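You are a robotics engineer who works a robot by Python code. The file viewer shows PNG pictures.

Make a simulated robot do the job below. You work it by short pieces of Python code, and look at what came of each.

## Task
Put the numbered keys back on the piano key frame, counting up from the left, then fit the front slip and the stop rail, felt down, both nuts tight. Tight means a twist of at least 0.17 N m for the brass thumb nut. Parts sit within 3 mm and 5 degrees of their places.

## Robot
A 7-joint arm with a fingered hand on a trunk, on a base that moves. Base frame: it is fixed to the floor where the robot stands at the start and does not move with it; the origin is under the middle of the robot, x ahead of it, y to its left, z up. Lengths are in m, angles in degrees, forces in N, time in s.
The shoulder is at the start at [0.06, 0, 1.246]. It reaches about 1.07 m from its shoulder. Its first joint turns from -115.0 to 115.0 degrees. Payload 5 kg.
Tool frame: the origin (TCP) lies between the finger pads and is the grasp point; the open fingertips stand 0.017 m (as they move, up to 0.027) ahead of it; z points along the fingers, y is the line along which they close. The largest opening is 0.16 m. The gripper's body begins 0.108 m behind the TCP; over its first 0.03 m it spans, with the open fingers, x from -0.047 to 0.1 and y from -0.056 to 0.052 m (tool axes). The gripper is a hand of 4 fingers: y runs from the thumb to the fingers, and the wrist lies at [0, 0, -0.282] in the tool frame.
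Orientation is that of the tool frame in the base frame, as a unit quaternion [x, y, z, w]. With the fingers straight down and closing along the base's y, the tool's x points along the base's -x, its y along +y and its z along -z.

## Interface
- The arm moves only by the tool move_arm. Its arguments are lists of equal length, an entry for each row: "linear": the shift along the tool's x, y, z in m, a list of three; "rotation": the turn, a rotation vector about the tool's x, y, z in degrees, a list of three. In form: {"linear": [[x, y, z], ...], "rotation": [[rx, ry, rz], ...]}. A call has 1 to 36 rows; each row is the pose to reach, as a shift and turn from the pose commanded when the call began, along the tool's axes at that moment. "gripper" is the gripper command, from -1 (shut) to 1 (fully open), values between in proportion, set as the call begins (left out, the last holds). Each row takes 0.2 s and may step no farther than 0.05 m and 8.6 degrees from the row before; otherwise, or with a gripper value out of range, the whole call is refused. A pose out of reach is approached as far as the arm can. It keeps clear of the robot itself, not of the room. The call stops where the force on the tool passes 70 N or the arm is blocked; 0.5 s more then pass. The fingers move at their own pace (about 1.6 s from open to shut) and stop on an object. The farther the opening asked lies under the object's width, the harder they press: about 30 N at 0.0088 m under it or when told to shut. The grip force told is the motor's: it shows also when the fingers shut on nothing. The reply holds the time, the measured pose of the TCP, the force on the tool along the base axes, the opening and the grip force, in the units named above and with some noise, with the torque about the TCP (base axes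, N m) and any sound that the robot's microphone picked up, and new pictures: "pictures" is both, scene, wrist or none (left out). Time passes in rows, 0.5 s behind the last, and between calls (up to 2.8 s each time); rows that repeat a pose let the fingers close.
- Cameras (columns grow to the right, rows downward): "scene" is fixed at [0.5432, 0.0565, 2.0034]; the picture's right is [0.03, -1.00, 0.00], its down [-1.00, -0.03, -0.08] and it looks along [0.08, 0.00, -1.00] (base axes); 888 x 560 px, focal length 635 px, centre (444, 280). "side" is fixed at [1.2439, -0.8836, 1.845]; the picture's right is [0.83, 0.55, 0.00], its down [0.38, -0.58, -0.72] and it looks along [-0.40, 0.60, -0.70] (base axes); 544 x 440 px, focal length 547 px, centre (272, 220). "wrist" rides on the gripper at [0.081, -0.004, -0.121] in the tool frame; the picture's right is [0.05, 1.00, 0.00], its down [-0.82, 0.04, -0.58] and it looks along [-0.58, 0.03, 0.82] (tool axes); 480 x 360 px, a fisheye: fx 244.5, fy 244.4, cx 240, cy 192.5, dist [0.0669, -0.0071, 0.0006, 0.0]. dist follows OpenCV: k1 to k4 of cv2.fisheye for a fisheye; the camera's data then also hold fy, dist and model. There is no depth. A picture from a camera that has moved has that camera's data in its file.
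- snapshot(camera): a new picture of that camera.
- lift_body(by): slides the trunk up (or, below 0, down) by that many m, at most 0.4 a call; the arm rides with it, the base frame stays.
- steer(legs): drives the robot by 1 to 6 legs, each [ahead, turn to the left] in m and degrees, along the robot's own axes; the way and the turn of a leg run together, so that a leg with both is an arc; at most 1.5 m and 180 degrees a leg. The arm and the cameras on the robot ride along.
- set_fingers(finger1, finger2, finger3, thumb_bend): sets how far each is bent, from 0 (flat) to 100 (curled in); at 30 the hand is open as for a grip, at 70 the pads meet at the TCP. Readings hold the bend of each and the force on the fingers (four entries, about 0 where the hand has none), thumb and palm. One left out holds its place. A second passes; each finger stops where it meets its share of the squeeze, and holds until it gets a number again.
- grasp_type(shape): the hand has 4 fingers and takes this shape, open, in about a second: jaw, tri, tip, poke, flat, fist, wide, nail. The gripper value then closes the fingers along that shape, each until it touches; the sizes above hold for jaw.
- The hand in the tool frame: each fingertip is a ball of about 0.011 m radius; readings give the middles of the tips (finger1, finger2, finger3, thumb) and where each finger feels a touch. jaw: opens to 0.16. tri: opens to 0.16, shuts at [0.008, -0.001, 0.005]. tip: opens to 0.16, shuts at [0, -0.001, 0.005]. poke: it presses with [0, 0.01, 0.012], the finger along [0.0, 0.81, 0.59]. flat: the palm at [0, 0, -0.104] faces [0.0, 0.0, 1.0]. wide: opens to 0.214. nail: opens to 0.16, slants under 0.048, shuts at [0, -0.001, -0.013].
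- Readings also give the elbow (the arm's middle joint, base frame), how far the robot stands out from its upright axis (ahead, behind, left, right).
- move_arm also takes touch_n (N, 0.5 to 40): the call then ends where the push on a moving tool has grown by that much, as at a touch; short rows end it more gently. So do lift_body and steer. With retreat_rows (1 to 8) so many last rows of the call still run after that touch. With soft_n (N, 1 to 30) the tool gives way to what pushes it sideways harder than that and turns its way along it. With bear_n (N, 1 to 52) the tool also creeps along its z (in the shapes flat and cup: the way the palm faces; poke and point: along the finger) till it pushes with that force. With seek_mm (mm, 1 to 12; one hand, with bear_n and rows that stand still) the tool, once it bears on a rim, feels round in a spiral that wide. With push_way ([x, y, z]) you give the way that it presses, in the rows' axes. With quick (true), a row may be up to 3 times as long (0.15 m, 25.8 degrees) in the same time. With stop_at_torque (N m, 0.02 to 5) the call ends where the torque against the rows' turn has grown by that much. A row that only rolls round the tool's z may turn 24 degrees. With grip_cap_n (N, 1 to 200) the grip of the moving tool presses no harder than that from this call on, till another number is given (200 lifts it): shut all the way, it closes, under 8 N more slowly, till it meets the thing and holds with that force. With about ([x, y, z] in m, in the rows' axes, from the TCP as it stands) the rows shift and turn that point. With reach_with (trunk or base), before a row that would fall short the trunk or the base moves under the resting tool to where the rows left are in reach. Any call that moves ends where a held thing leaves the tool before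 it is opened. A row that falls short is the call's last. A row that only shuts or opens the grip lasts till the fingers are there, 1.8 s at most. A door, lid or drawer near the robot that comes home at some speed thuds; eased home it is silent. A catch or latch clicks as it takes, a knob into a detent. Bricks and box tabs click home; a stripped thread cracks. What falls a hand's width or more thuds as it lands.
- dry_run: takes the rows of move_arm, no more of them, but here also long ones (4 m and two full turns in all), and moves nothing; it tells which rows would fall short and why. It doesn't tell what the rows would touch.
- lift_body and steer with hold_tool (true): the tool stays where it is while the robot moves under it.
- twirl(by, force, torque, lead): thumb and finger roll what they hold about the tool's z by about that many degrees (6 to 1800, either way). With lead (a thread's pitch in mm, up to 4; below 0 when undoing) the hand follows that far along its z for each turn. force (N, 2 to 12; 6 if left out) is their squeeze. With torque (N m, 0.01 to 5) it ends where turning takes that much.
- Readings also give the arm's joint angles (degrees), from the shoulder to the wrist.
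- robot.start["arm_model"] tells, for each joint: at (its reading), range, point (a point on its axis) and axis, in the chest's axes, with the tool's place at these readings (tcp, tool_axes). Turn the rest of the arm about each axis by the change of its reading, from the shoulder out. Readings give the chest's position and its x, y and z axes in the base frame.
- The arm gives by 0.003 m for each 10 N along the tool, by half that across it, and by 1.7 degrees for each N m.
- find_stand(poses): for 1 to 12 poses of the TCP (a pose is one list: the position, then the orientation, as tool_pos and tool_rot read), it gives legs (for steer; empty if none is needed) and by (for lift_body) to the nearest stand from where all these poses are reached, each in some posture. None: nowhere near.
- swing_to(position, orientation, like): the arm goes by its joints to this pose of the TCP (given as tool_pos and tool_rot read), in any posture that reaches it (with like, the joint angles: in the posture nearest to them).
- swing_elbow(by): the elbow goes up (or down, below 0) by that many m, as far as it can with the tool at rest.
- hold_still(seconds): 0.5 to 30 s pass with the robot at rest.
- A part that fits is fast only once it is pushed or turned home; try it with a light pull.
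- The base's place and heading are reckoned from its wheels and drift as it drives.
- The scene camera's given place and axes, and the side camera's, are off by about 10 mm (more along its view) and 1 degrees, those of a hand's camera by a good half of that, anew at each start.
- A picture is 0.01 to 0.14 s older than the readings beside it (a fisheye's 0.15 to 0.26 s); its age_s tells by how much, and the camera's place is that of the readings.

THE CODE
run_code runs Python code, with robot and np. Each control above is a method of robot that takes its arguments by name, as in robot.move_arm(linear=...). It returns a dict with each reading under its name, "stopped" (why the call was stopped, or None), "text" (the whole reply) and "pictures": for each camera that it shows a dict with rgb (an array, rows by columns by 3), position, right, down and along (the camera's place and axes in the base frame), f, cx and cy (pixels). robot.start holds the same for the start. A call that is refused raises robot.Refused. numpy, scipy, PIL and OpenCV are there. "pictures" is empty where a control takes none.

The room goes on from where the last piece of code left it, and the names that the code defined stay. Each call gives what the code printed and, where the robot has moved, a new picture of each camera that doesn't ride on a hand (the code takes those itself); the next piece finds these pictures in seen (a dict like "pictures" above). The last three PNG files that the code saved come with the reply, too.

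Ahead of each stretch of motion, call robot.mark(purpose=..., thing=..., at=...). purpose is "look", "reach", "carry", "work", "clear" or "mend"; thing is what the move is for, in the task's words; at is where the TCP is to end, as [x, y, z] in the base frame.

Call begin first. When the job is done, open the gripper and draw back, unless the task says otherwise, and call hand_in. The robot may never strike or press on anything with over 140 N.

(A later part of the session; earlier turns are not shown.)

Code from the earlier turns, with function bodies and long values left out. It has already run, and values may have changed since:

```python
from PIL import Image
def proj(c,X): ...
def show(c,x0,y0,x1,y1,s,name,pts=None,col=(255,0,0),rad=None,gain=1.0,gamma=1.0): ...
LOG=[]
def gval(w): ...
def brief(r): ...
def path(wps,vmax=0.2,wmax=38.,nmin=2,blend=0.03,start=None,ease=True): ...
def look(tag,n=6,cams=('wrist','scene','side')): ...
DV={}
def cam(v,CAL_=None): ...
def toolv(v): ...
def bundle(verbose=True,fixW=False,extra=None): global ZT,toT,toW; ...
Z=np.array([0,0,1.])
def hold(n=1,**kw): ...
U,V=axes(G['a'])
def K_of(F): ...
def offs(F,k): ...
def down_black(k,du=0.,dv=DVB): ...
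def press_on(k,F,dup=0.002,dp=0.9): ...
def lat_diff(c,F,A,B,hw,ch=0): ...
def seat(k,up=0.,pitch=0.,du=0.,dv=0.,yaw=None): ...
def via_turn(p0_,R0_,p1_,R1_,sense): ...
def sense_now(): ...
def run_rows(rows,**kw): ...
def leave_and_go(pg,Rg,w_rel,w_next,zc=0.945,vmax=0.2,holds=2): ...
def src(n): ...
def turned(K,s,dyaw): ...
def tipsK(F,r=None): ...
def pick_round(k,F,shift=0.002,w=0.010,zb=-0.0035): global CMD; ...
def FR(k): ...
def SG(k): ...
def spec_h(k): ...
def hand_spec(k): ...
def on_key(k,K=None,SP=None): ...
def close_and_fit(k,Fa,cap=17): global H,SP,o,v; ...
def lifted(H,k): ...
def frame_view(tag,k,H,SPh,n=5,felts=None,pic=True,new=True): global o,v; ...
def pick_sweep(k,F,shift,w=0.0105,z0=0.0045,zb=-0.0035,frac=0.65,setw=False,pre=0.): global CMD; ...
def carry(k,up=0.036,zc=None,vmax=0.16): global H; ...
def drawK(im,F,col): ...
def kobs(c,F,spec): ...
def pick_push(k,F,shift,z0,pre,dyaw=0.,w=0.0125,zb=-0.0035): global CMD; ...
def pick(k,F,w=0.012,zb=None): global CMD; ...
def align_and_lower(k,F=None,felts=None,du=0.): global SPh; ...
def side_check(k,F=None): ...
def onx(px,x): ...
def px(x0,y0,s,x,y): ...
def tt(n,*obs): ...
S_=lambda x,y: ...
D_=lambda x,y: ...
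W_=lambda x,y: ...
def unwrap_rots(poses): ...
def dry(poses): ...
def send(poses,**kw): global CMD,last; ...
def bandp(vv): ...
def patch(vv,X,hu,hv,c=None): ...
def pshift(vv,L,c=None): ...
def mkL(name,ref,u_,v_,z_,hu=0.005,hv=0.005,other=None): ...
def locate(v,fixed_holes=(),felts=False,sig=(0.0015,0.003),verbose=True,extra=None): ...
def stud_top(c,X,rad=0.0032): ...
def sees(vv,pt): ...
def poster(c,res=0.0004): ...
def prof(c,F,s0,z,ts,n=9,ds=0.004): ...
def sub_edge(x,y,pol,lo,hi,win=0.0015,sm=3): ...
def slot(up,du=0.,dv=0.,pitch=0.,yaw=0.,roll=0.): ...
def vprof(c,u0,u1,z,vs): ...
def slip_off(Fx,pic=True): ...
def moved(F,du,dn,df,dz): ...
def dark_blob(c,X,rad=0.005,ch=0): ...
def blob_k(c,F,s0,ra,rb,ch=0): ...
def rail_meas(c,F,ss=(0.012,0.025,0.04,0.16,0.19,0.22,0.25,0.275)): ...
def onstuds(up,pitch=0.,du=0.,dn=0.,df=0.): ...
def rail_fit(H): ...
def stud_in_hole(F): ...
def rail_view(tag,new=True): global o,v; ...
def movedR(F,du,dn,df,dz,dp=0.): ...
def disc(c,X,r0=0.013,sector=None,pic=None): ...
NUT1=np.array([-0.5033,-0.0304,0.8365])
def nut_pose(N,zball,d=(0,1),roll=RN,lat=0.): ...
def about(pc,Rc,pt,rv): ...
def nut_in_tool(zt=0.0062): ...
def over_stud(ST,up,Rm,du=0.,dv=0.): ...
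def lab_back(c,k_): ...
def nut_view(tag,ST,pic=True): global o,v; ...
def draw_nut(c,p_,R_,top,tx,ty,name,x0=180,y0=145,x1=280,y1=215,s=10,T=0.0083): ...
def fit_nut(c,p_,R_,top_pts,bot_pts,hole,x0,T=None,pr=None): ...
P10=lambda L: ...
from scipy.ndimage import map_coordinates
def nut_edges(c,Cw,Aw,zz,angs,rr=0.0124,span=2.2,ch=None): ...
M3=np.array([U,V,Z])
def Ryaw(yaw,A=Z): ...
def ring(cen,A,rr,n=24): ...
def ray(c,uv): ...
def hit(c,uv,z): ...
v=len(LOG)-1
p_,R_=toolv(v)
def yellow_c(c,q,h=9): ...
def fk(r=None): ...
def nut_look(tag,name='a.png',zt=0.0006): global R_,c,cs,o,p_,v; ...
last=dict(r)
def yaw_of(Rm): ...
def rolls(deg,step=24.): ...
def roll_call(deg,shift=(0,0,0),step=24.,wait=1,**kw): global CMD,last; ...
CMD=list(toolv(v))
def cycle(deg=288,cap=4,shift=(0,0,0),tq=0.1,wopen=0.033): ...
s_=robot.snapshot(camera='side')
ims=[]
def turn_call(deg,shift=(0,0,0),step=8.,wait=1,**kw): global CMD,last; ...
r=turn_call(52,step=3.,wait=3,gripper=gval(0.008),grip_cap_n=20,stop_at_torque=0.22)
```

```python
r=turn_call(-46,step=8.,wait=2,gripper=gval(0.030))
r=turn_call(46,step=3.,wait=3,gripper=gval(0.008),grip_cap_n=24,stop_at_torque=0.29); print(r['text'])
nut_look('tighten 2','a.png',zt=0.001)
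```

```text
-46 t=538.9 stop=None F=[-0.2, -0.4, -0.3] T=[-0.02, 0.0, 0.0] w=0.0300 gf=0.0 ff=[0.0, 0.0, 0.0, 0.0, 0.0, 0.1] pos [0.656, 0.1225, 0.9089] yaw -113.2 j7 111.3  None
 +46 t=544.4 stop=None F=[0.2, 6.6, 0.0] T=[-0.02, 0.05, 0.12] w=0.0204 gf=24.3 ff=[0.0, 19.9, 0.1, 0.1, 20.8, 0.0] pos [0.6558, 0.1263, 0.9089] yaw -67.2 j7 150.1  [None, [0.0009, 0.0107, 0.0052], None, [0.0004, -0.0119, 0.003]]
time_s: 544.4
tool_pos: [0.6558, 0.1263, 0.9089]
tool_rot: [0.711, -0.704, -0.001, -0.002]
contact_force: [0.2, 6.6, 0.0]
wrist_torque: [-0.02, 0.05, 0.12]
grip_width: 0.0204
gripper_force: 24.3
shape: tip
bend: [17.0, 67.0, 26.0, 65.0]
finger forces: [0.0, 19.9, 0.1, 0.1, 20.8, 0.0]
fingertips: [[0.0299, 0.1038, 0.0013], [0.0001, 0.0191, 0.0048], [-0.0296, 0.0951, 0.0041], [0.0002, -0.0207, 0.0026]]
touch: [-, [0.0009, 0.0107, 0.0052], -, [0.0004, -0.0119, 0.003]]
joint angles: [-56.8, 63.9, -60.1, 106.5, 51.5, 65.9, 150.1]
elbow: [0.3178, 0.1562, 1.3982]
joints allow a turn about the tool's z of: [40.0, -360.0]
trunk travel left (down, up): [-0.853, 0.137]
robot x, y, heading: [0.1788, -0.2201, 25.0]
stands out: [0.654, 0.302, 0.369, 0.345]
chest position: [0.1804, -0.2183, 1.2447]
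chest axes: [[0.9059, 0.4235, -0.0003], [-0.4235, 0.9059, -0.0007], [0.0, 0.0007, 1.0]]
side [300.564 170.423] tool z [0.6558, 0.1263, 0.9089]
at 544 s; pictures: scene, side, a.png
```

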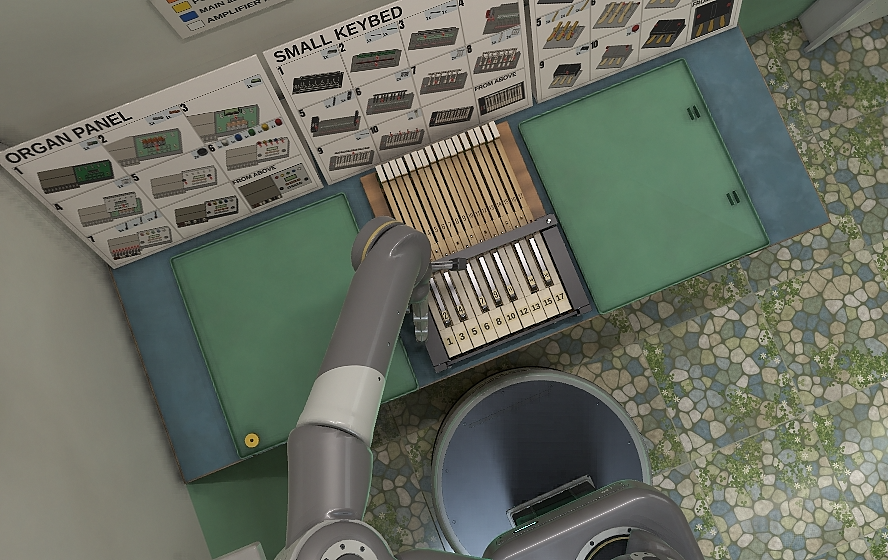

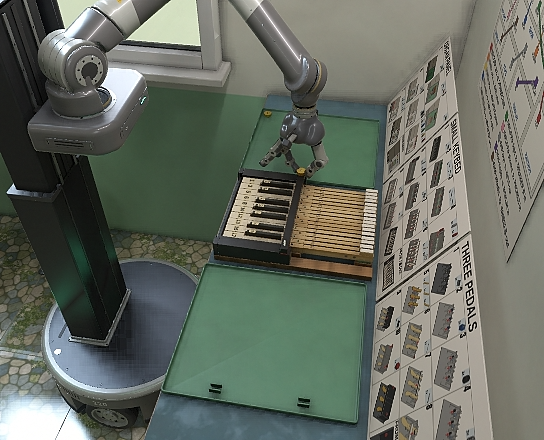

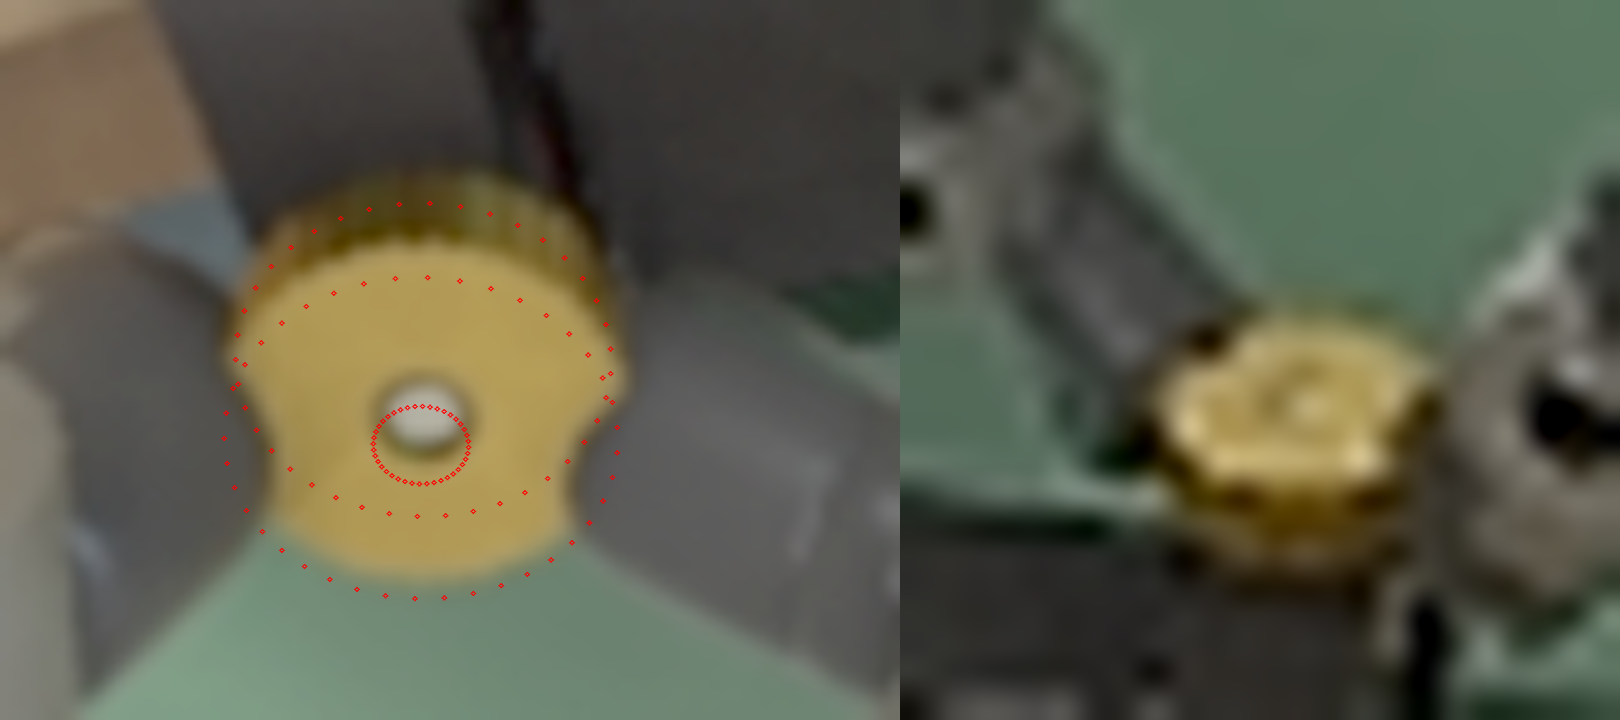

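```python
from scipy.ndimage import gaussian_filter
def face(i,zt,rad=0.0135,res=0.0001,c_=None):
    """nut's top face seen from above (u right, v up), centred on the stud tip"""
    c=c_ or cam(i); p,Rm=toolv(i); z=p[2]-zt
    q0=proj(c,p+Rm@np.array([0,0,zt]))[0]; im=c['rgb'].astype(float); x0,y0=int(q0[0])-8,int(q0[1])-9
    b=gaussian_filter(im[y0:y0+18,x0:x0+17,2]-0.5*im[y0:y0+18,x0:x0+17,0],1.0); w=np.clip(b-np.median(b)-0.4*(b.max()-np.median(b)),0,None); yy,xx=np.mgrid[:18,:17]
    cen=hit(c,((w*xx).sum()/w.sum()+x0,(w*yy).sum()/w.sum()+y0),z)
    g=np.arange(-rad,rad,res); X=cen+g[None,:,None]*U-g[:,None,None]*V; uv=proj(c,X.reshape(-1,3))
    return np.stack([map_coordinates(im[...,k],[uv[:,1],uv[:,0]],order=3) for k in range(3)],-1).reshape(len(g),len(g),3),cen
o=look('tighten 2 b',n=40); v=len(LOG)-1; DV.setdefault(v,np.zeros(6))
ims=[]
for i,zt in ((157,.0046),(158,.0055),(159,.007),(160,.008),(161,.0085),(162,.0003),(163,0.),(165,.0003)):
    f,cen=face(i,zt); g=f[...,:2].mean(2); m=np.hypot(*(np.mgrid[:270,:270]-135)); mask=((m<95)&(m>38)).astype(float)
    hp=g-gaussian_filter(g*mask,18)/np.maximum(gaussian_filter(mask,18),1e-3); print(i,LOG[i]['tag'],np.round(toT(cen)*1000,1),hp[mask>0].std().round(2))
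    ims.append(np.clip(128+hp*28,0,255)*(m<125))
Image.fromarray(np.vstack([np.hstack(ims[:4]),np.hstack(ims[4:])]).astype(np.uint8)).resize((1512,756)).save('a.png')
print([k for k in last])
```

```text
157 stroke 2 [-132.9  132.   911. ] 5.61
158 stroke 3 [-131.9  131.   908.9] 4.19
159 stroke 4 [-133.1  131.1  908.9] 3.9
160 stroke 5 [-133.5  132.6  908.9] 4.27
161 stroke 6 [-134.4  132.5  908.9] 4.5
162 deep round nut [-132.7  133.5  909.9] 3.53
163 tighten 1 [-135.2  134.3  908.2] 4.14
165 tighten 2 b [-135.4  132.6  908.9] 3.39
['stopped', 'text', 'time_s', 'tool_pos', 'tool_rot', 'contact_force', 'wrist_torque', 'grip_width', 'gripper_force', 'shape', 'bend', 'finger forces', 'fingertips', 'touch', 'joint angles', 'elbow', "joints allow a turn about the tool's z of", 'trunk travel left (down, up)', 'robot x, y, heading', 'stands out', 'chest position', 'chest axes', 'pictures']
at 544 s; pictures: a.png
```

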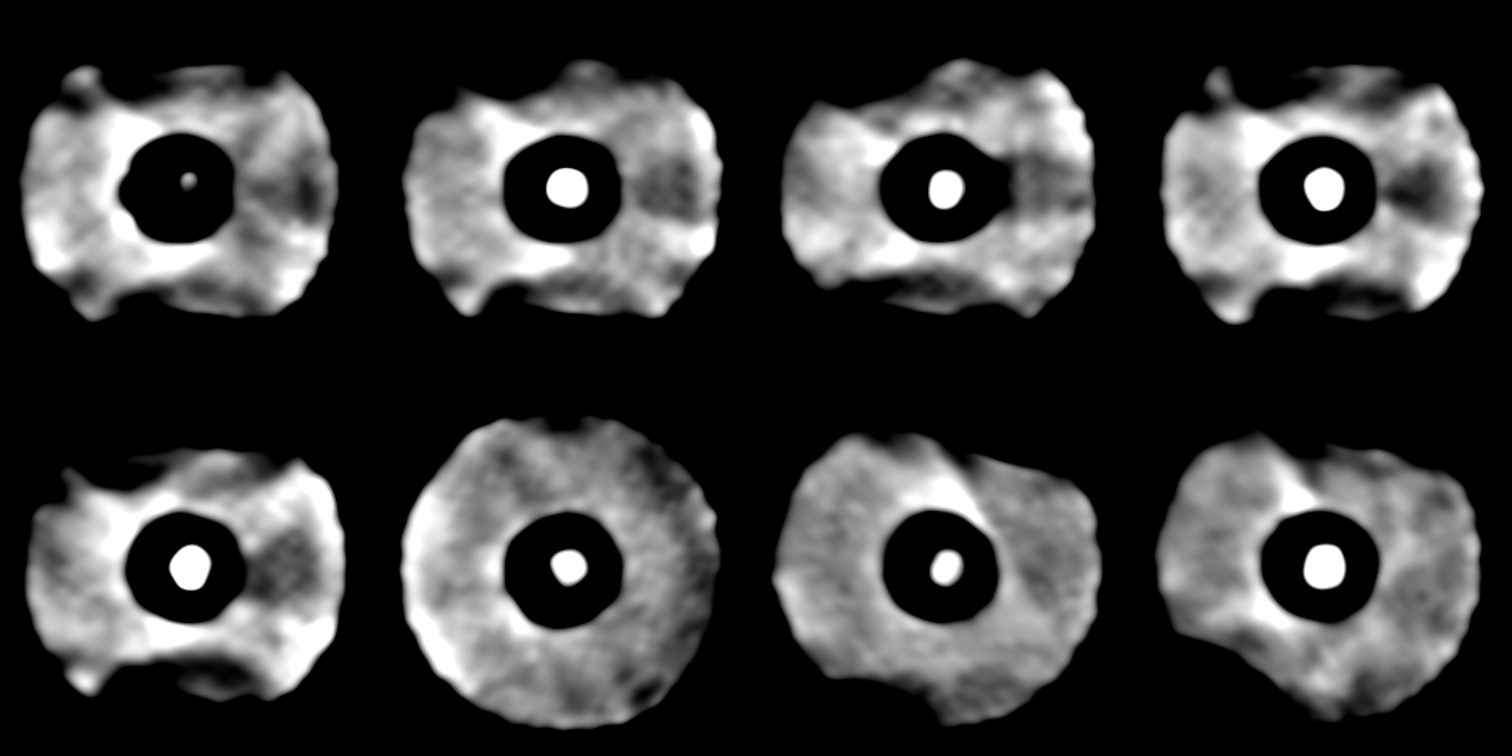

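```python
r=turn_call(-35,shift=(0,0,-0.0015),step=8.,wait=2,gripper=gval(0.030))
nut_look('round nut again','a.png',zt=0.0018); print(np.round(toT(p_)*1000,1))
r=turn_call(8,step=2.,wait=3,gripper=-1,grip_cap_n=30,stop_at_torque=0.30); print(r['bend'],r['fingertips'])
for k in range(2):
    tz=r['wrist_torque'][2]
    if r['stopped'] or tz>=0.25: break
    r=turn_call(8,step=2.,wait=0,stop_at_torque=float(max(0.06,0.31-tz)))
print(r['text'])
nut_look('tighten 3','b.png',zt=0.0018)
```

```text
-35 t=547.8 stop=None F=[-0.1, 0.6, 0.2] T=[0.0, -0.02, 0.03] w=0.0300 gf=0.0 ff=[0.1, 0.0, 0.0, 0.0, 0.1, 0.0] pos [0.6561, 0.1238, 0.9125] yaw -102.2 j7 120.9  None
side [300.367 170.288] tool z [0.6561, 0.1238, 0.9125]
[-134.2  133.4  910.3]
  +8 t=550.6 stop=None F=[-0.1, 1.0, -0.5] T=[-0.03, 0.06, 0.33] w=0.0185 gf=30.7 ff=[0.1, 29.7, 0.1, 0.0, 29.4, 0.1] pos [0.6547, 0.1231, 0.9097] yaw -94.7 j7 127.2  [None, [-0.0011, 0.0107, 0.0054], None, [0.0019, -0.0118, 0.0028]]
[22.0, 67.0, 26.0, 65.0] [[0.03, 0.1, 0.0026], [0.0013, 0.0174, 0.0063], [-0.0305, 0.0965, 0.004], [0.0005, -0.0207, 0.0036]]
time_s: 550.6
tool_pos: [0.6547, 0.1231, 0.9097]
tool_rot: [0.858, -0.514, 0.003, 0.001]
contact_force: [-0.1, 1.0, -0.5]
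wrist_torque: [-0.03, 0.06, 0.33]
grip_width: 0.0185
gripper_force: 30.7
shape: tip
bend: [22.0, 67.0, 26.0, 65.0]
finger forces: [0.1, 29.7, 0.1, 0.0, 29.4, 0.1]
fingertips: [[0.03, 0.1, 0.0026], [0.0013, 0.0174, 0.0063], [-0.0305, 0.0965, 0.004], [0.0005, -0.0207, 0.0036]]
touch: [-, [-0.0011, 0.0107, 0.0054], -, [0.0019, -0.0118, 0.0028]]
joint angles: [-53.7, 59.6, -55.0, 106.5, 47.3, 60.4, 127.2]
elbow: [0.331, 0.1401, 1.4191]
joints allow a turn about the tool's z of: [60.0, -360.0]
trunk travel left (down, up): [-0.853, 0.137]
robot x, y, heading: [0.1787, -0.2201, 25.0]
stands out: [0.654, 0.302, 0.347, 0.345]
chest position: [0.1801, -0.2188, 1.2431]
chest axes: [[0.9059, 0.4236, 0.0], [-0.4236, 0.9059, -0.0001], [0.0, 0.0001, 1.0]]
side [300.468 170.349] tool z [0.6547, 0.1231, 0.9097]
at 551 s; pictures: scene, side, a.png, b.png
```

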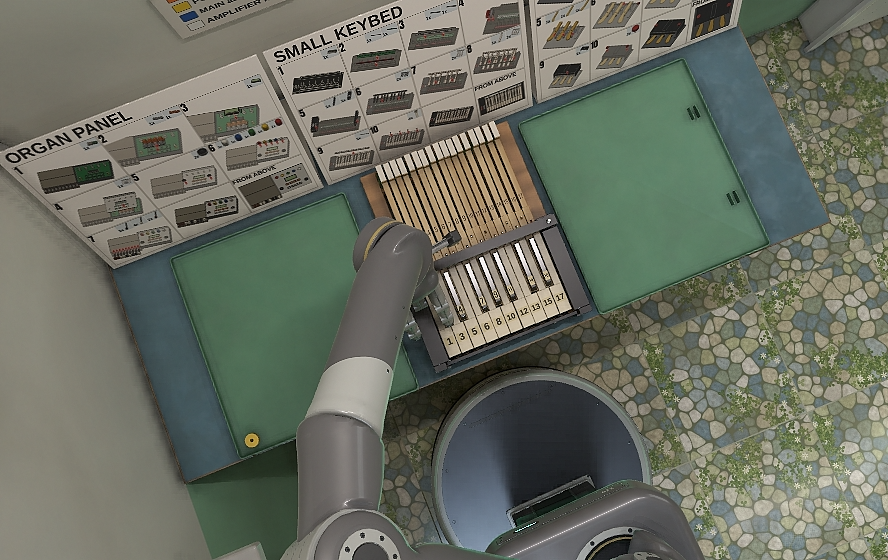

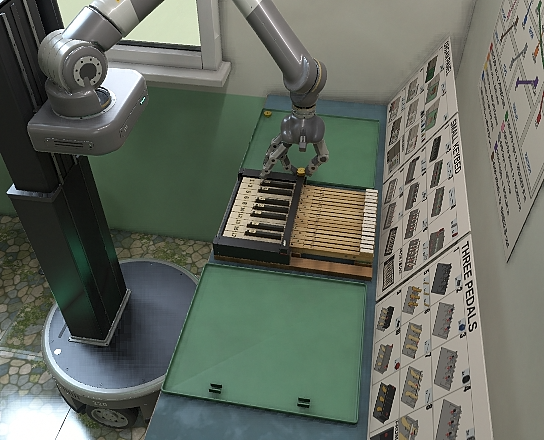

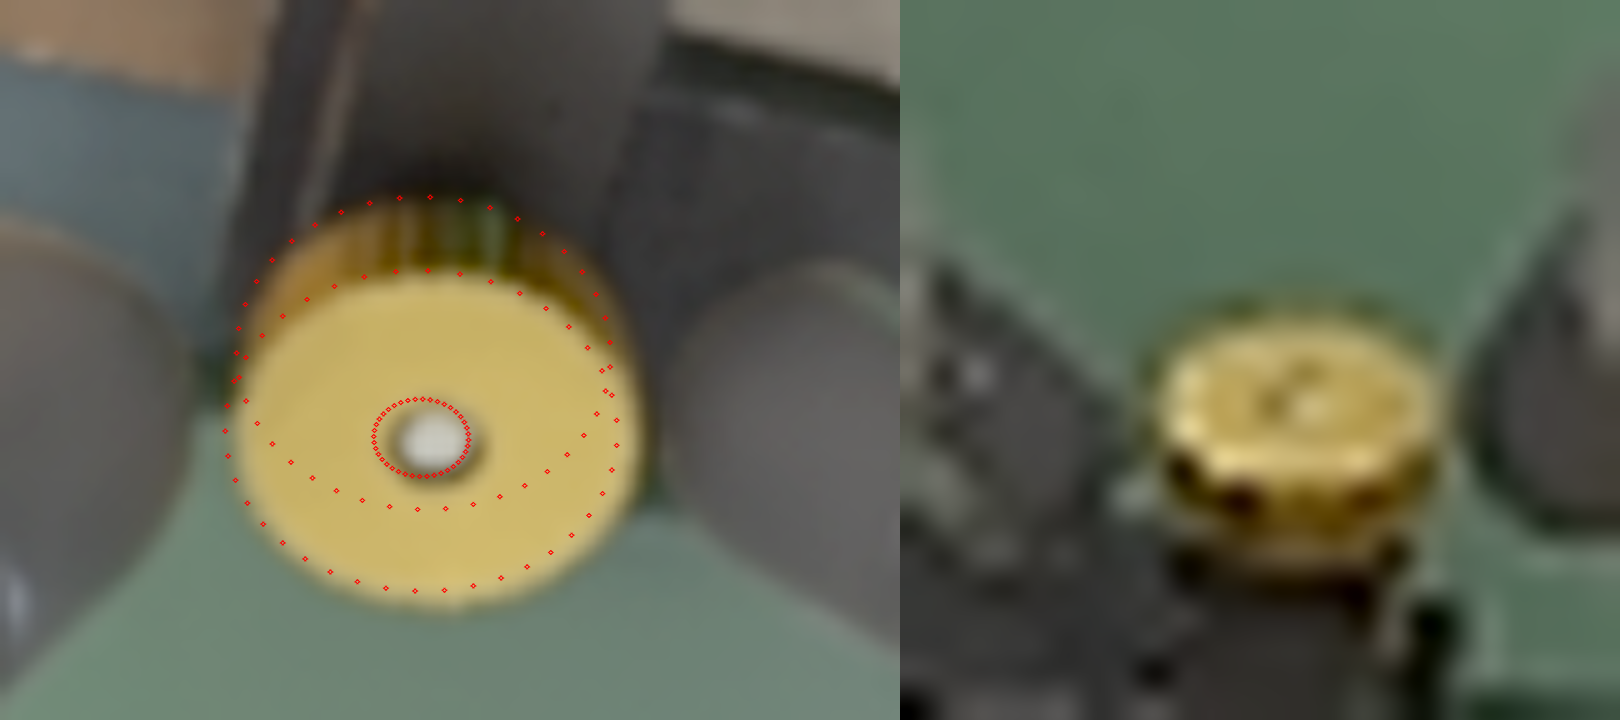

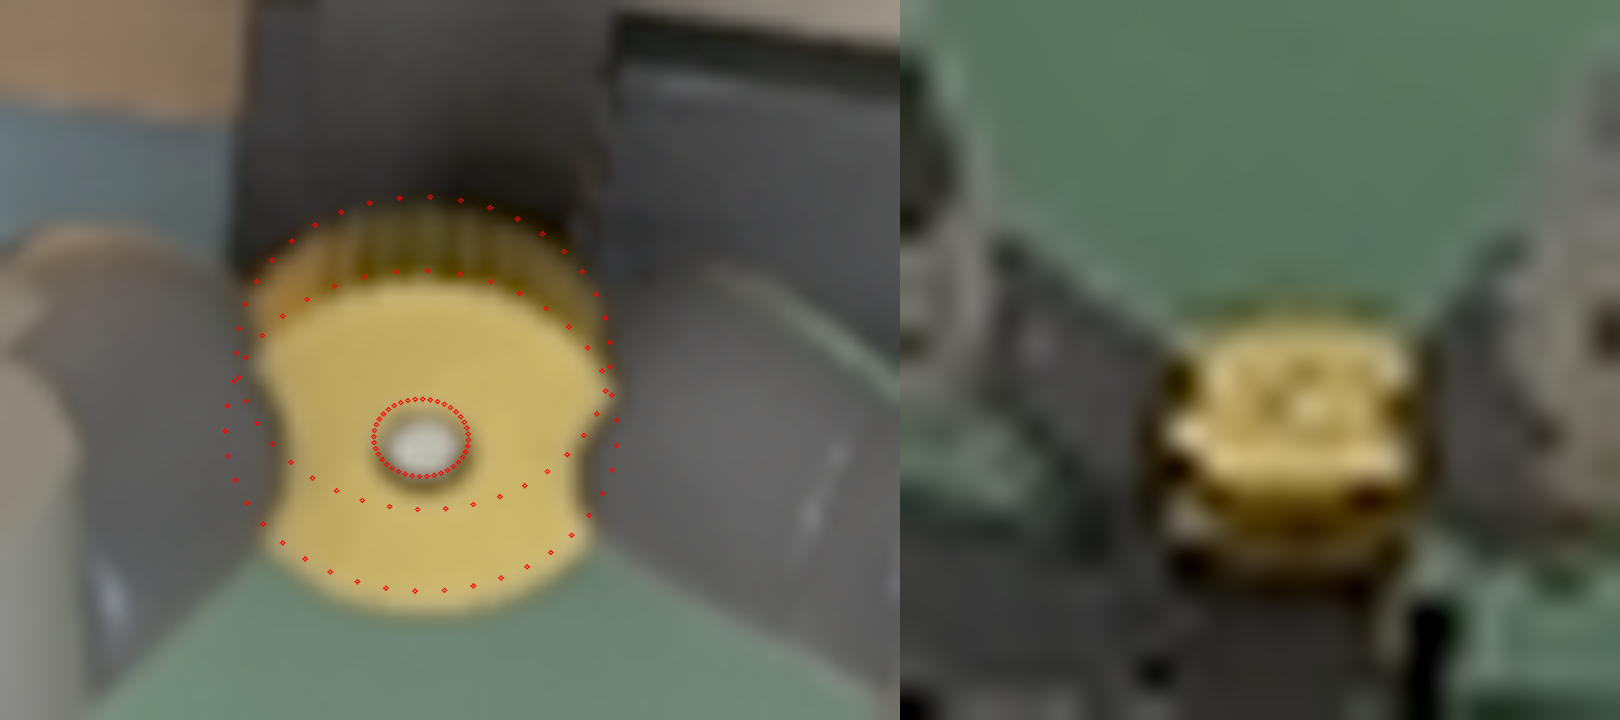

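```python
print(NUT1)
N1=np.array([NUT1[0],NUT1[1],0.]); an=np.radians(18); E2=np.array([np.cos(an),np.sin(an),0.]); RN2=Ryaw(162)
print(np.round(M3@RN2,3))
CMD=list(toolv(v)); p0,R0=CMD
TH=np.array([0,-0.0306,0.0041])
p_h=toW(N1-0.0167*E2+[0,0,0.848+0.028])-RN2@TH
rows=[(p0.copy(),R0.copy())]+path([(p0+0.045*Z,R0),(toW(np.array([-0.40,0.02,0.945])),Ryaw(185)),(p_h,RN2)],vmax=0.2,wmax=40,blend=0.025)+[(p_h,RN2)]
print(len(rows),dry(rows))
robot.mark(purpose='reach',thing='second thumb nut',at=[float(a) for a in p_h])
r=run_rows(rows,gripper=gval(0.037)); print(brief(r),r['fingertips'],r['joint angles'],r['elbow'])
o=look('over second nut',n=10); v=len(LOG)-1; DV.setdefault(v,np.zeros(6)); c=cam(v); p_,R_=toolv(v); print(np.round(toT(p_)*1000,1),np.round(toT(p_h)*1000,1))
pts=np.r_[ring(toW(N1+[0,0,0.8365]),Z,0.0124),[toW(np.array([-0.531,b,0.8386])) for b in np.arange(-0.0535,0.02,0.01)],[toW(np.array([a,-0.0535,0.8386])) for a in np.arange(-0.531,-0.44,0.01)]]
show(c,140,90,300,220,6,'a.png',pts=proj(c,pts),gamma=.8); show(c,0,0,480,360,2,'b.png',gamma=.8)
```

```text
[-0.5033 -0.0304  0.8365]
[[-0.309  0.951  0.   ]
 [ 0.951  0.309  0.   ]
 [ 0.     0.    -1.   ]]
19 every row is in reach
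fingertips at the last pose, as now bent (base frame): [[0.46, 0.333, 0.877], [0.384, 0.375, 0.874], [0.412, 0.296, 0.876], [0.359, 0.405, 0.877]]
t=555.6 stop=None F=[-0.7, 0.8, 0.8] T=[0.0, 0.0, 0.03] w=0.0369 gf=0.1 ff=[0.1, 0.0, 0.0, 0.0, 0.0, 0.0] [[0.0303, 0.1253, -0.0152], [-0.0001, 0.0285, 0.0059], [-0.0295, 0.1248, -0.0149], [-0.0001, -0.0309, 0.0045]] [-74.5, 57.5, -32.3, 90.8, 26.7, 51.2, 85.1] [0.199, 0.1487, 1.425]
[-491.3  -22.4  880.6] [-490.1  -26.1  880.1]
at 556 s; pictures: scene, side, a.png, b.png
```

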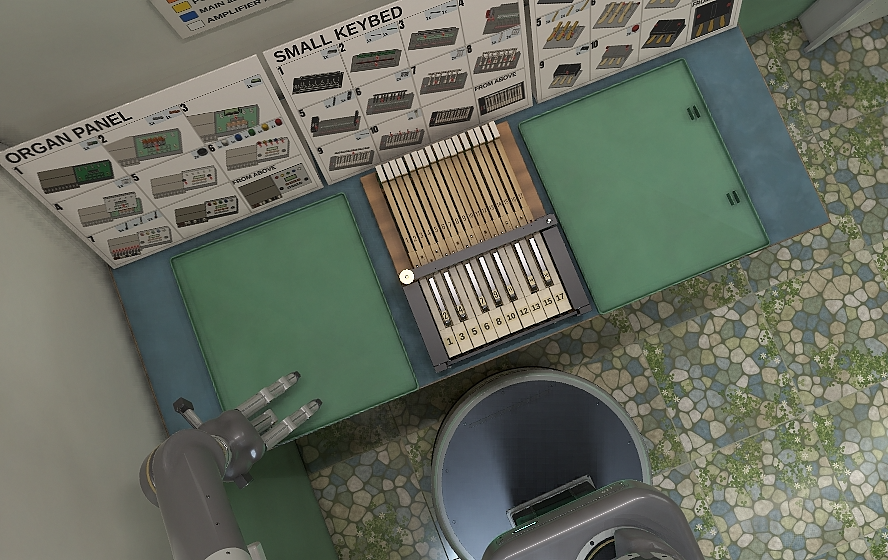

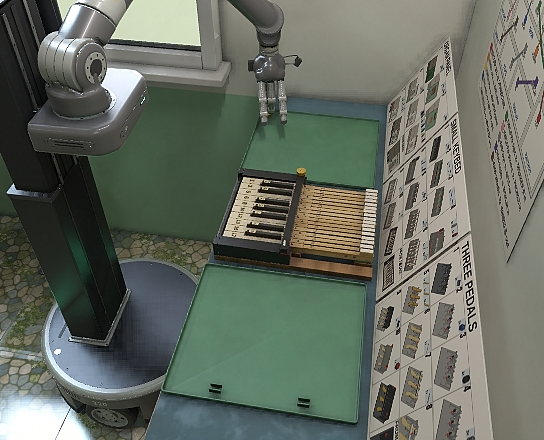

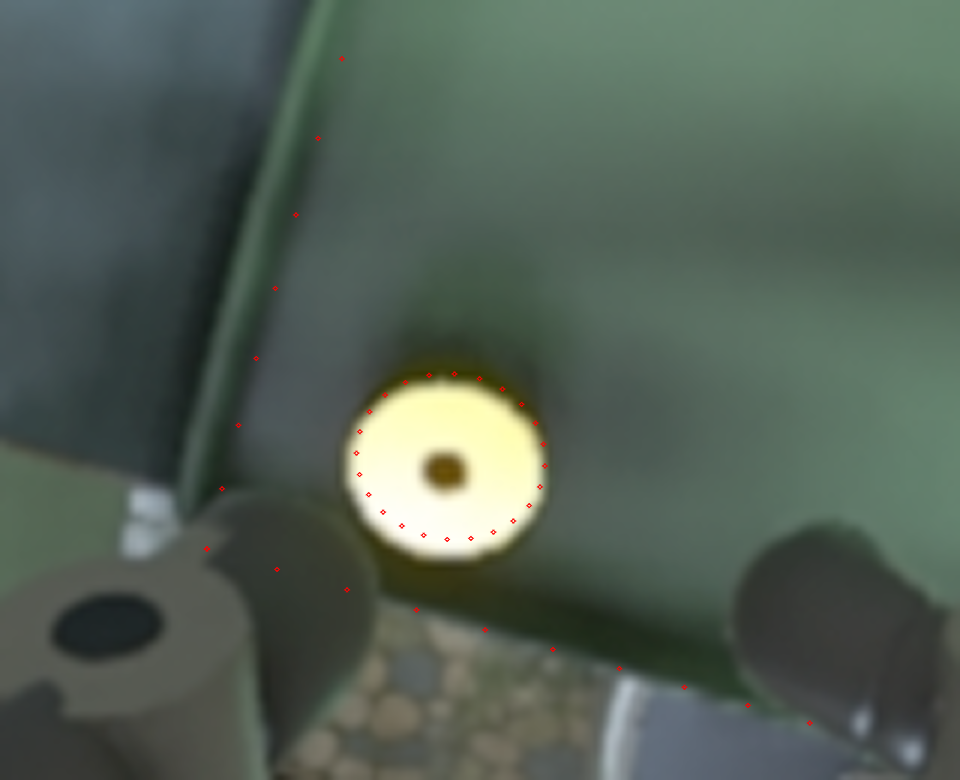

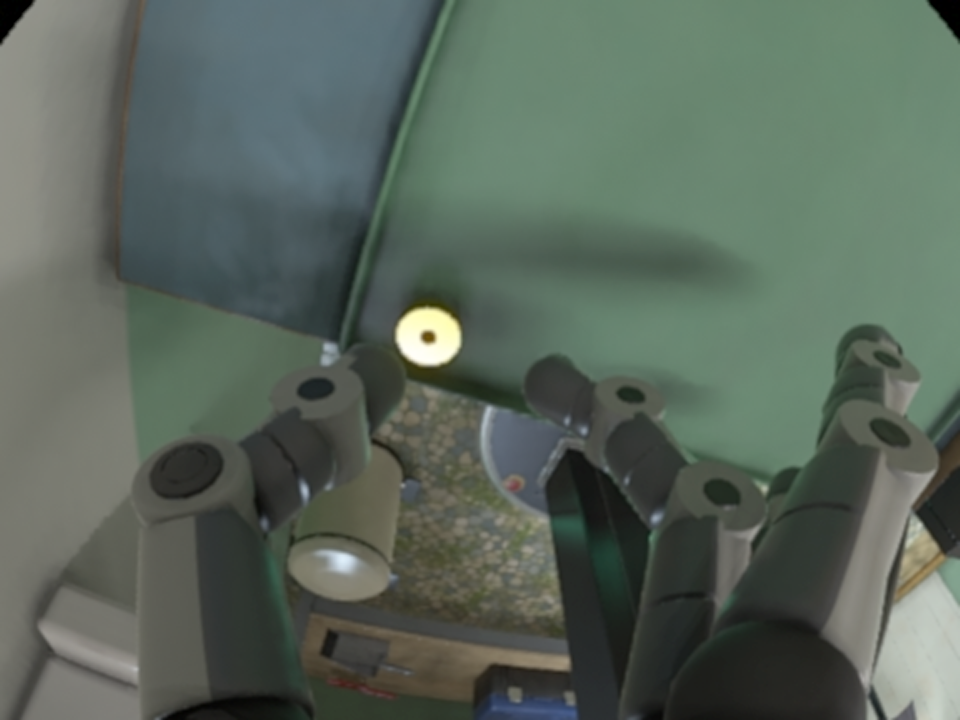

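```python
P6=lambda x,y:(140+(x+.5)/6-.5,90+(y+.5)/6-.5)
Nw=toT(hit(c,P6(445,470),0.837)); print('nut',np.round(Nw*1000,1))
print('left rim',[np.round(toT(hit(c,P6(*a),0.8386))*1000,1) for a in((300,90),(243,290),(200,480))])
print('front rim',[np.round(toT(hit(c,P6(*a),0.8386))*1000,1) for a in((420,598),(700,680))])
N1=np.array([Nw[0],Nw[1],0.]); CMD=list(toolv(v))
pa=toW(N1-0.0185*E2+[0,0,0.8475])-RN2@TH; pb=pa+RN2[:,1]*0.021
rows=path([(pa,RN2)],vmax=0.05)
robot.mark(purpose='reach',thing='second thumb nut',at=[float(a) for a in pa])
r=send(rows,touch_n=2.5); print(brief(r),r.get('touch'),r['tool_pos'])
o=look('thumb beside nut',n=8); v=len(LOG)-1; DV.setdefault(v,np.zeros(6)); c=cam(v); p_,R_=toolv(v); print(np.round(toT(p_)*1000,1),np.round(toT(pa)*1000,1))
show(c,140,120,300,240,6,'a.png',pts=proj(c,ring(toW(Nw),Z,0.0124)),gamma=.8)
```

```text
nut [-503.5  -31.9  837. ]
left rim [array([-534.5,   11.4,  838.6]), array([-534.7,  -15. ,  838.6]), array([-534.1,  -43.2,  838.6])]
front rim [array([-501. ,  -51.5,  838.6]), array([-459.3,  -51.6,  838.6])]
t=557.4 stop=None F=[0.1, -0.1, 0.7] T=[-0.03, 0.04, 0.01] w=0.0369 gf=0.1 ff=[0.0, 0.0, 0.0, 0.0, 0.5, 0.0] [None, None, None, [0.0012, -0.0236, 0.0142]] [0.3664, 0.3864, 0.8506]
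[-491.5  -27.9  850.5] [-492.   -28.2  851.6]
at 557 s; pictures: scene, side, a.png
```

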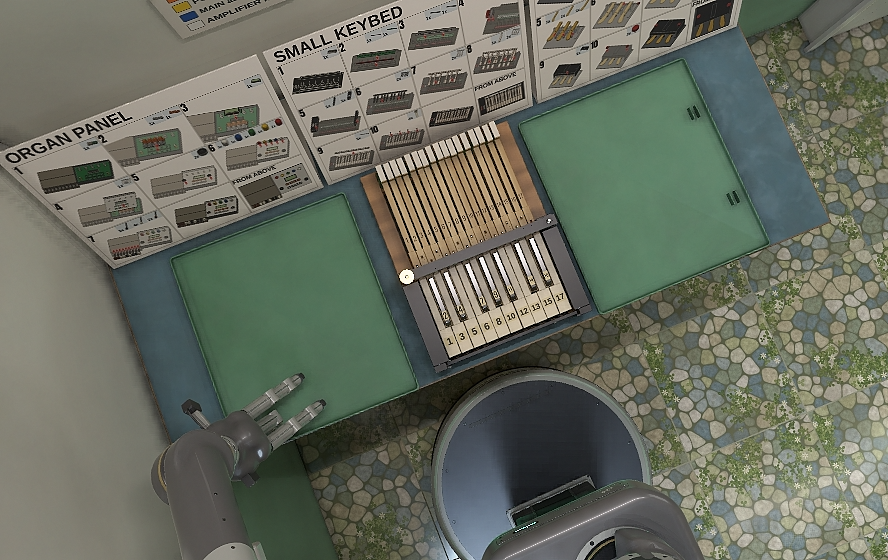

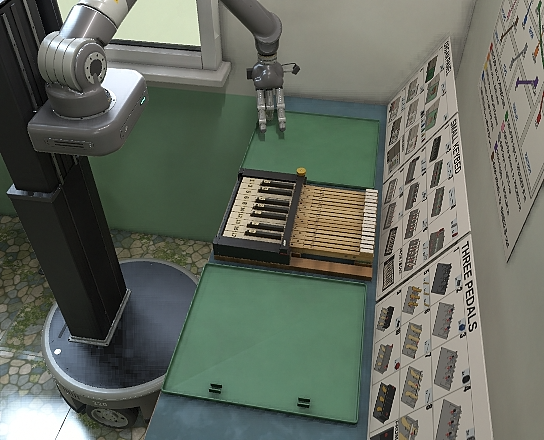

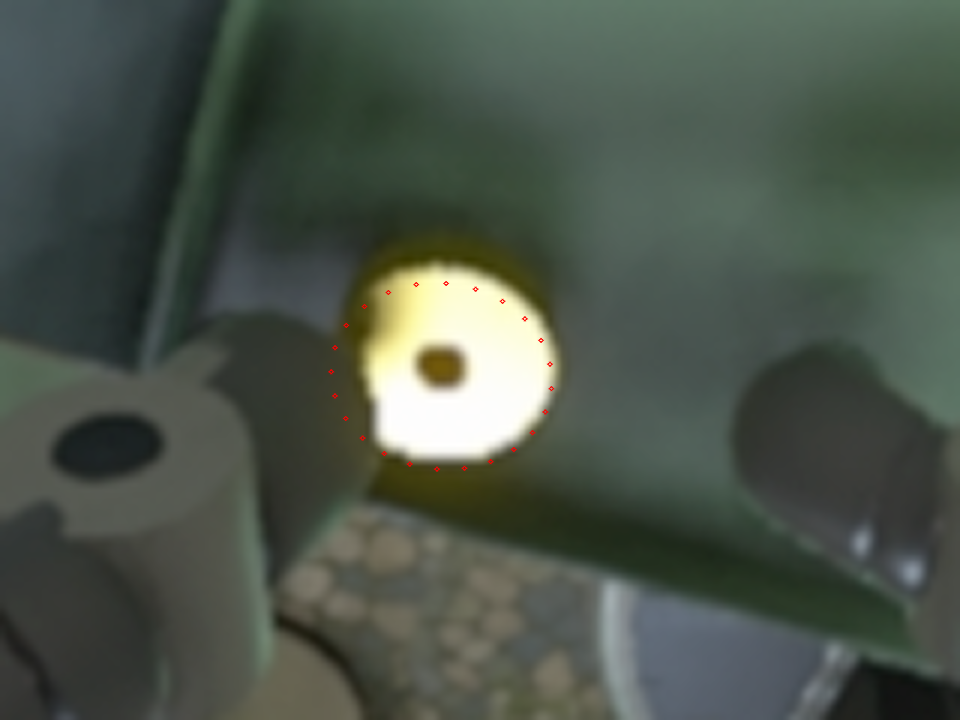

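```python
CMD=list(toolv(v)); pb=CMD[0]+RN2[:,1]*0.014+RN2[:,0]*0.001
robot.mark(purpose='work',thing='second thumb nut',at=[float(a) for a in pb])
r=send(path([(pb,CMD[1])],vmax=0.025),touch_n=4); print(brief(r),r.get('touch'),r['tool_pos'])
o=look('nut slid',n=8); v=len(LOG)-1; DV.setdefault(v,np.zeros(6)); c=cam(v); p_,R_=toolv(v); print(np.round(toT(p_)*1000,1),np.round(toT(pb)*1000,1))
show(c,140,120,300,240,6,'a.png',pts=proj(c,ring(toW(Nw),Z,0.0124)),gamma=.8)
```

```text
t=558.7 stop=None F=[-1.0, -0.1, 0.7] T=[-0.01, -0.01, -0.03] w=0.0369 gf=0.1 ff=[0.0, 0.0, 0.1, 0.1, 0.7, 0.1] [None, None, None, [0.0006, -0.0235, 0.0141]] [0.3769, 0.3775, 0.8498]
[-479.1  -23.2  852.1] [-478.5  -22.6  850.5]
at 559 s; pictures: scene, side, a.png
```

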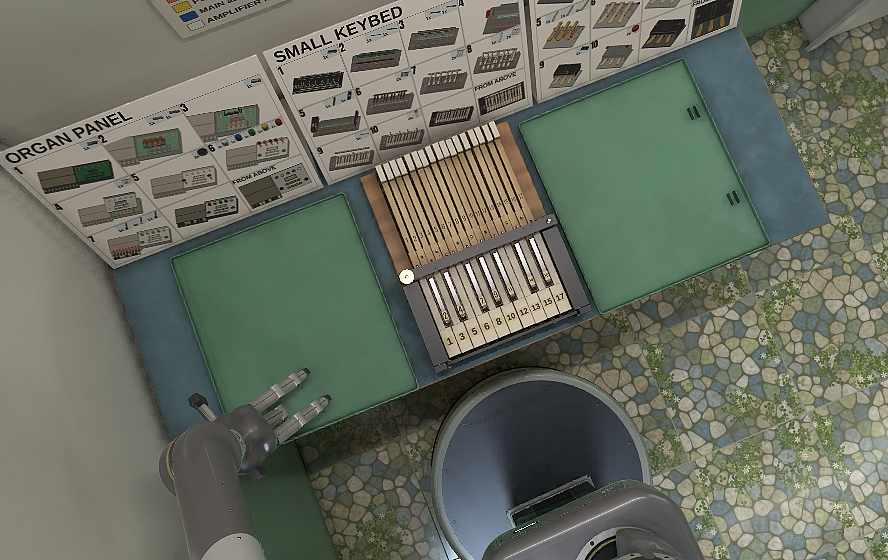

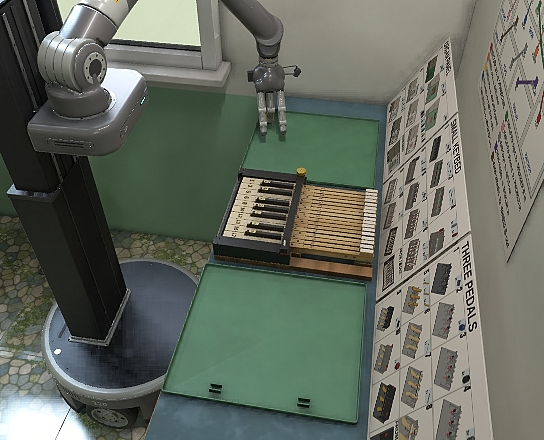

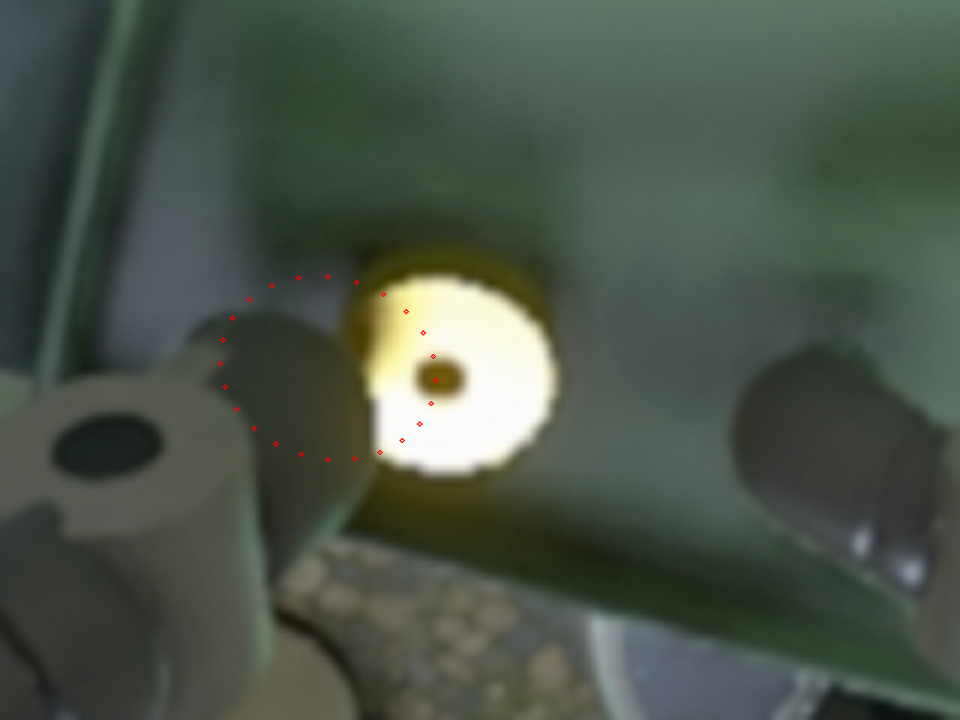

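```python
CMD=list(toolv(v)); p0,R0=CMD
P6b=lambda x,y:(140+(x+.5)/6-.5,120+(y+.5)/6-.5)
Nt=R0.T@(hit(c,P6b(440,378),p0[2]-0.0141)-p0); print(np.round(Nt*1000,1))
dx,dy=Nt[0],Nt[1]+0.0004
T_=lambda x,y,z:(p0+R0@np.array([x,y,z]),R0)
rows=[T_(0,-0.002,-0.0015),T_(dx*.5,dy*.6,-0.001),T_(dx,dy,0.002),T_(dx,dy,0.0045),T_(dx,dy,0.0065),T_(dx,dy,0.008),T_(dx,dy,0.009)]
robot.mark(purpose='reach',thing='second thumb nut',at=[float(a) for a in rows[-1][0]])
r=send(rows,gripper=gval(0.032),touch_n=2.5); print(brief(r),r.get('touch'),r['tool_pos'],r['fingertips'])
o=look('round second nut',n=8); v=len(LOG)-1; DV.setdefault(v,np.zeros(6)); c=cam(v); p_,R_=toolv(v); print(np.round(toT(p_)*1000,1))
draw_nut(c,p_,R_,(0,0,0.006),0,0,'a.png',180,145,280,215,T=0.009)
```

```text
[ -0.4 -12.8  14.2]
STOPPED stopped in row 7: the force on the tool changed by as much as was asked; the commanded pose now lies on the row's line, as far along as the tool got
t=560.8 stop=stopped in row 7: the force on the tool changed by as much as was asked; the commanded pose now lies on the row's line, as far along as the tool got F=[-0.4, 0.4, 0.2] T=[0.02, 0.0, 0.01] w=0.0310 gf=0.1 ff=[0.1, 0.2, 0.1, 0.0, 0.3, 0.1] [None, None, None, [0.0079, -0.0319, 0.0201]] [0.3671, 0.3866, 0.8439] [[0.0303, 0.1253, -0.0152], [0.0007, 0.026, 0.0058], [-0.0294, 0.1229, -0.0127], [-0.0001, -0.0291, 0.0034]]
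[-491.3  -27.1  842.9]
at 561 s; pictures: scene, side, a.png
```

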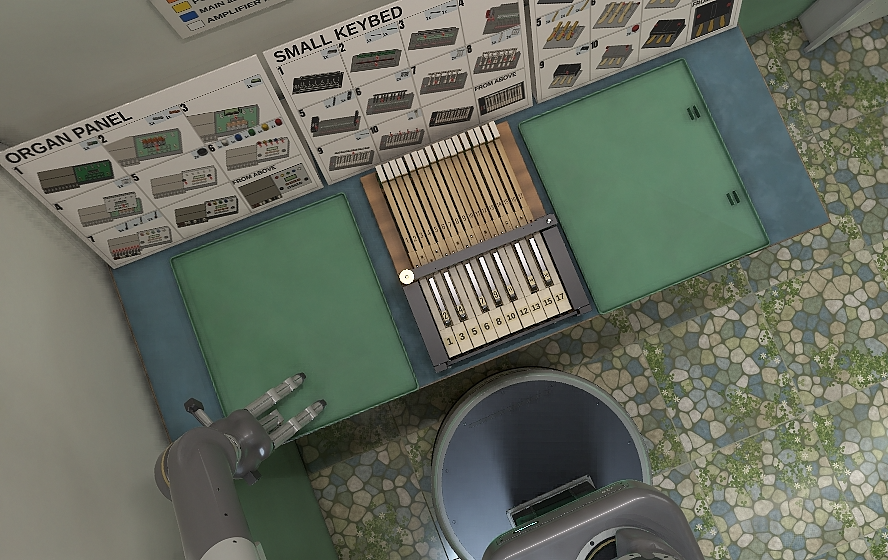

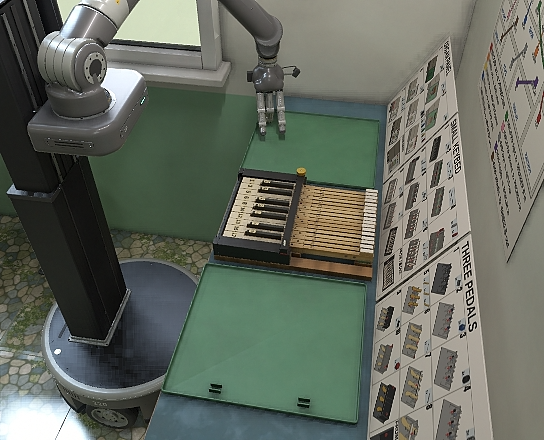

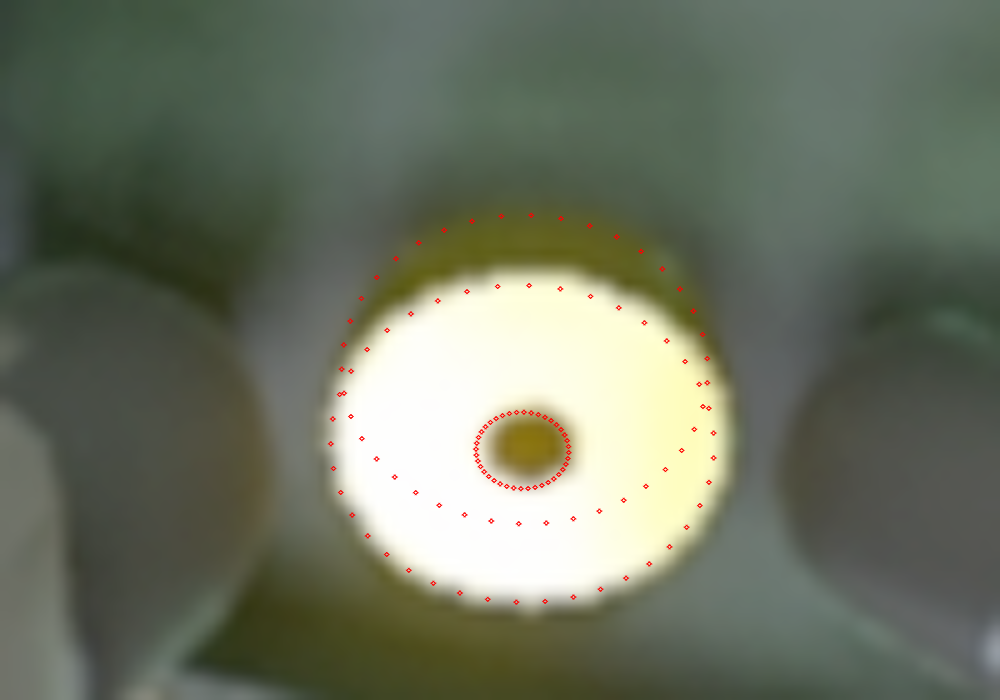

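```python
CMD=list(toolv(v)); p0,R0=CMD
r=hold(2,gripper=-1,grip_cap_n=5); print(brief(r),r.get('touch'),r['bend'],r['fingertips'])
o=look('closed on second nut',n=8); v=len(LOG)-1; DV.setdefault(v,np.zeros(6)); c=cam(v); p_,R_=toolv(v); print(np.round(toT(p_)*1000,1))
draw_nut(c,p_,R_,(0,0,0.006),0,0,'a.png',180,145,280,215,T=0.009)
```

```text
t=561.7 stop=None F=[0.8, -0.5, 0.9] T=[0.01, 0.05, 0.0] w=0.0162 gf=4.6 ff=[0.0, 2.3, 0.0, 0.0, 3.4, 0.0] [None, [-0.0007, 0.0109, 0.0075], None, [0.0022, -0.0153, 0.0101]] [2.0, 65.0, 3.0, 66.0] [[0.0303, 0.1253, -0.0152], [0.0008, 0.0192, 0.0063], [-0.0294, 0.1216, -0.0116], [0.0004, -0.0221, 0.0049]]
[-491.3  -27.1  843.4]
at 562 s; pictures: scene, side, a.png
```

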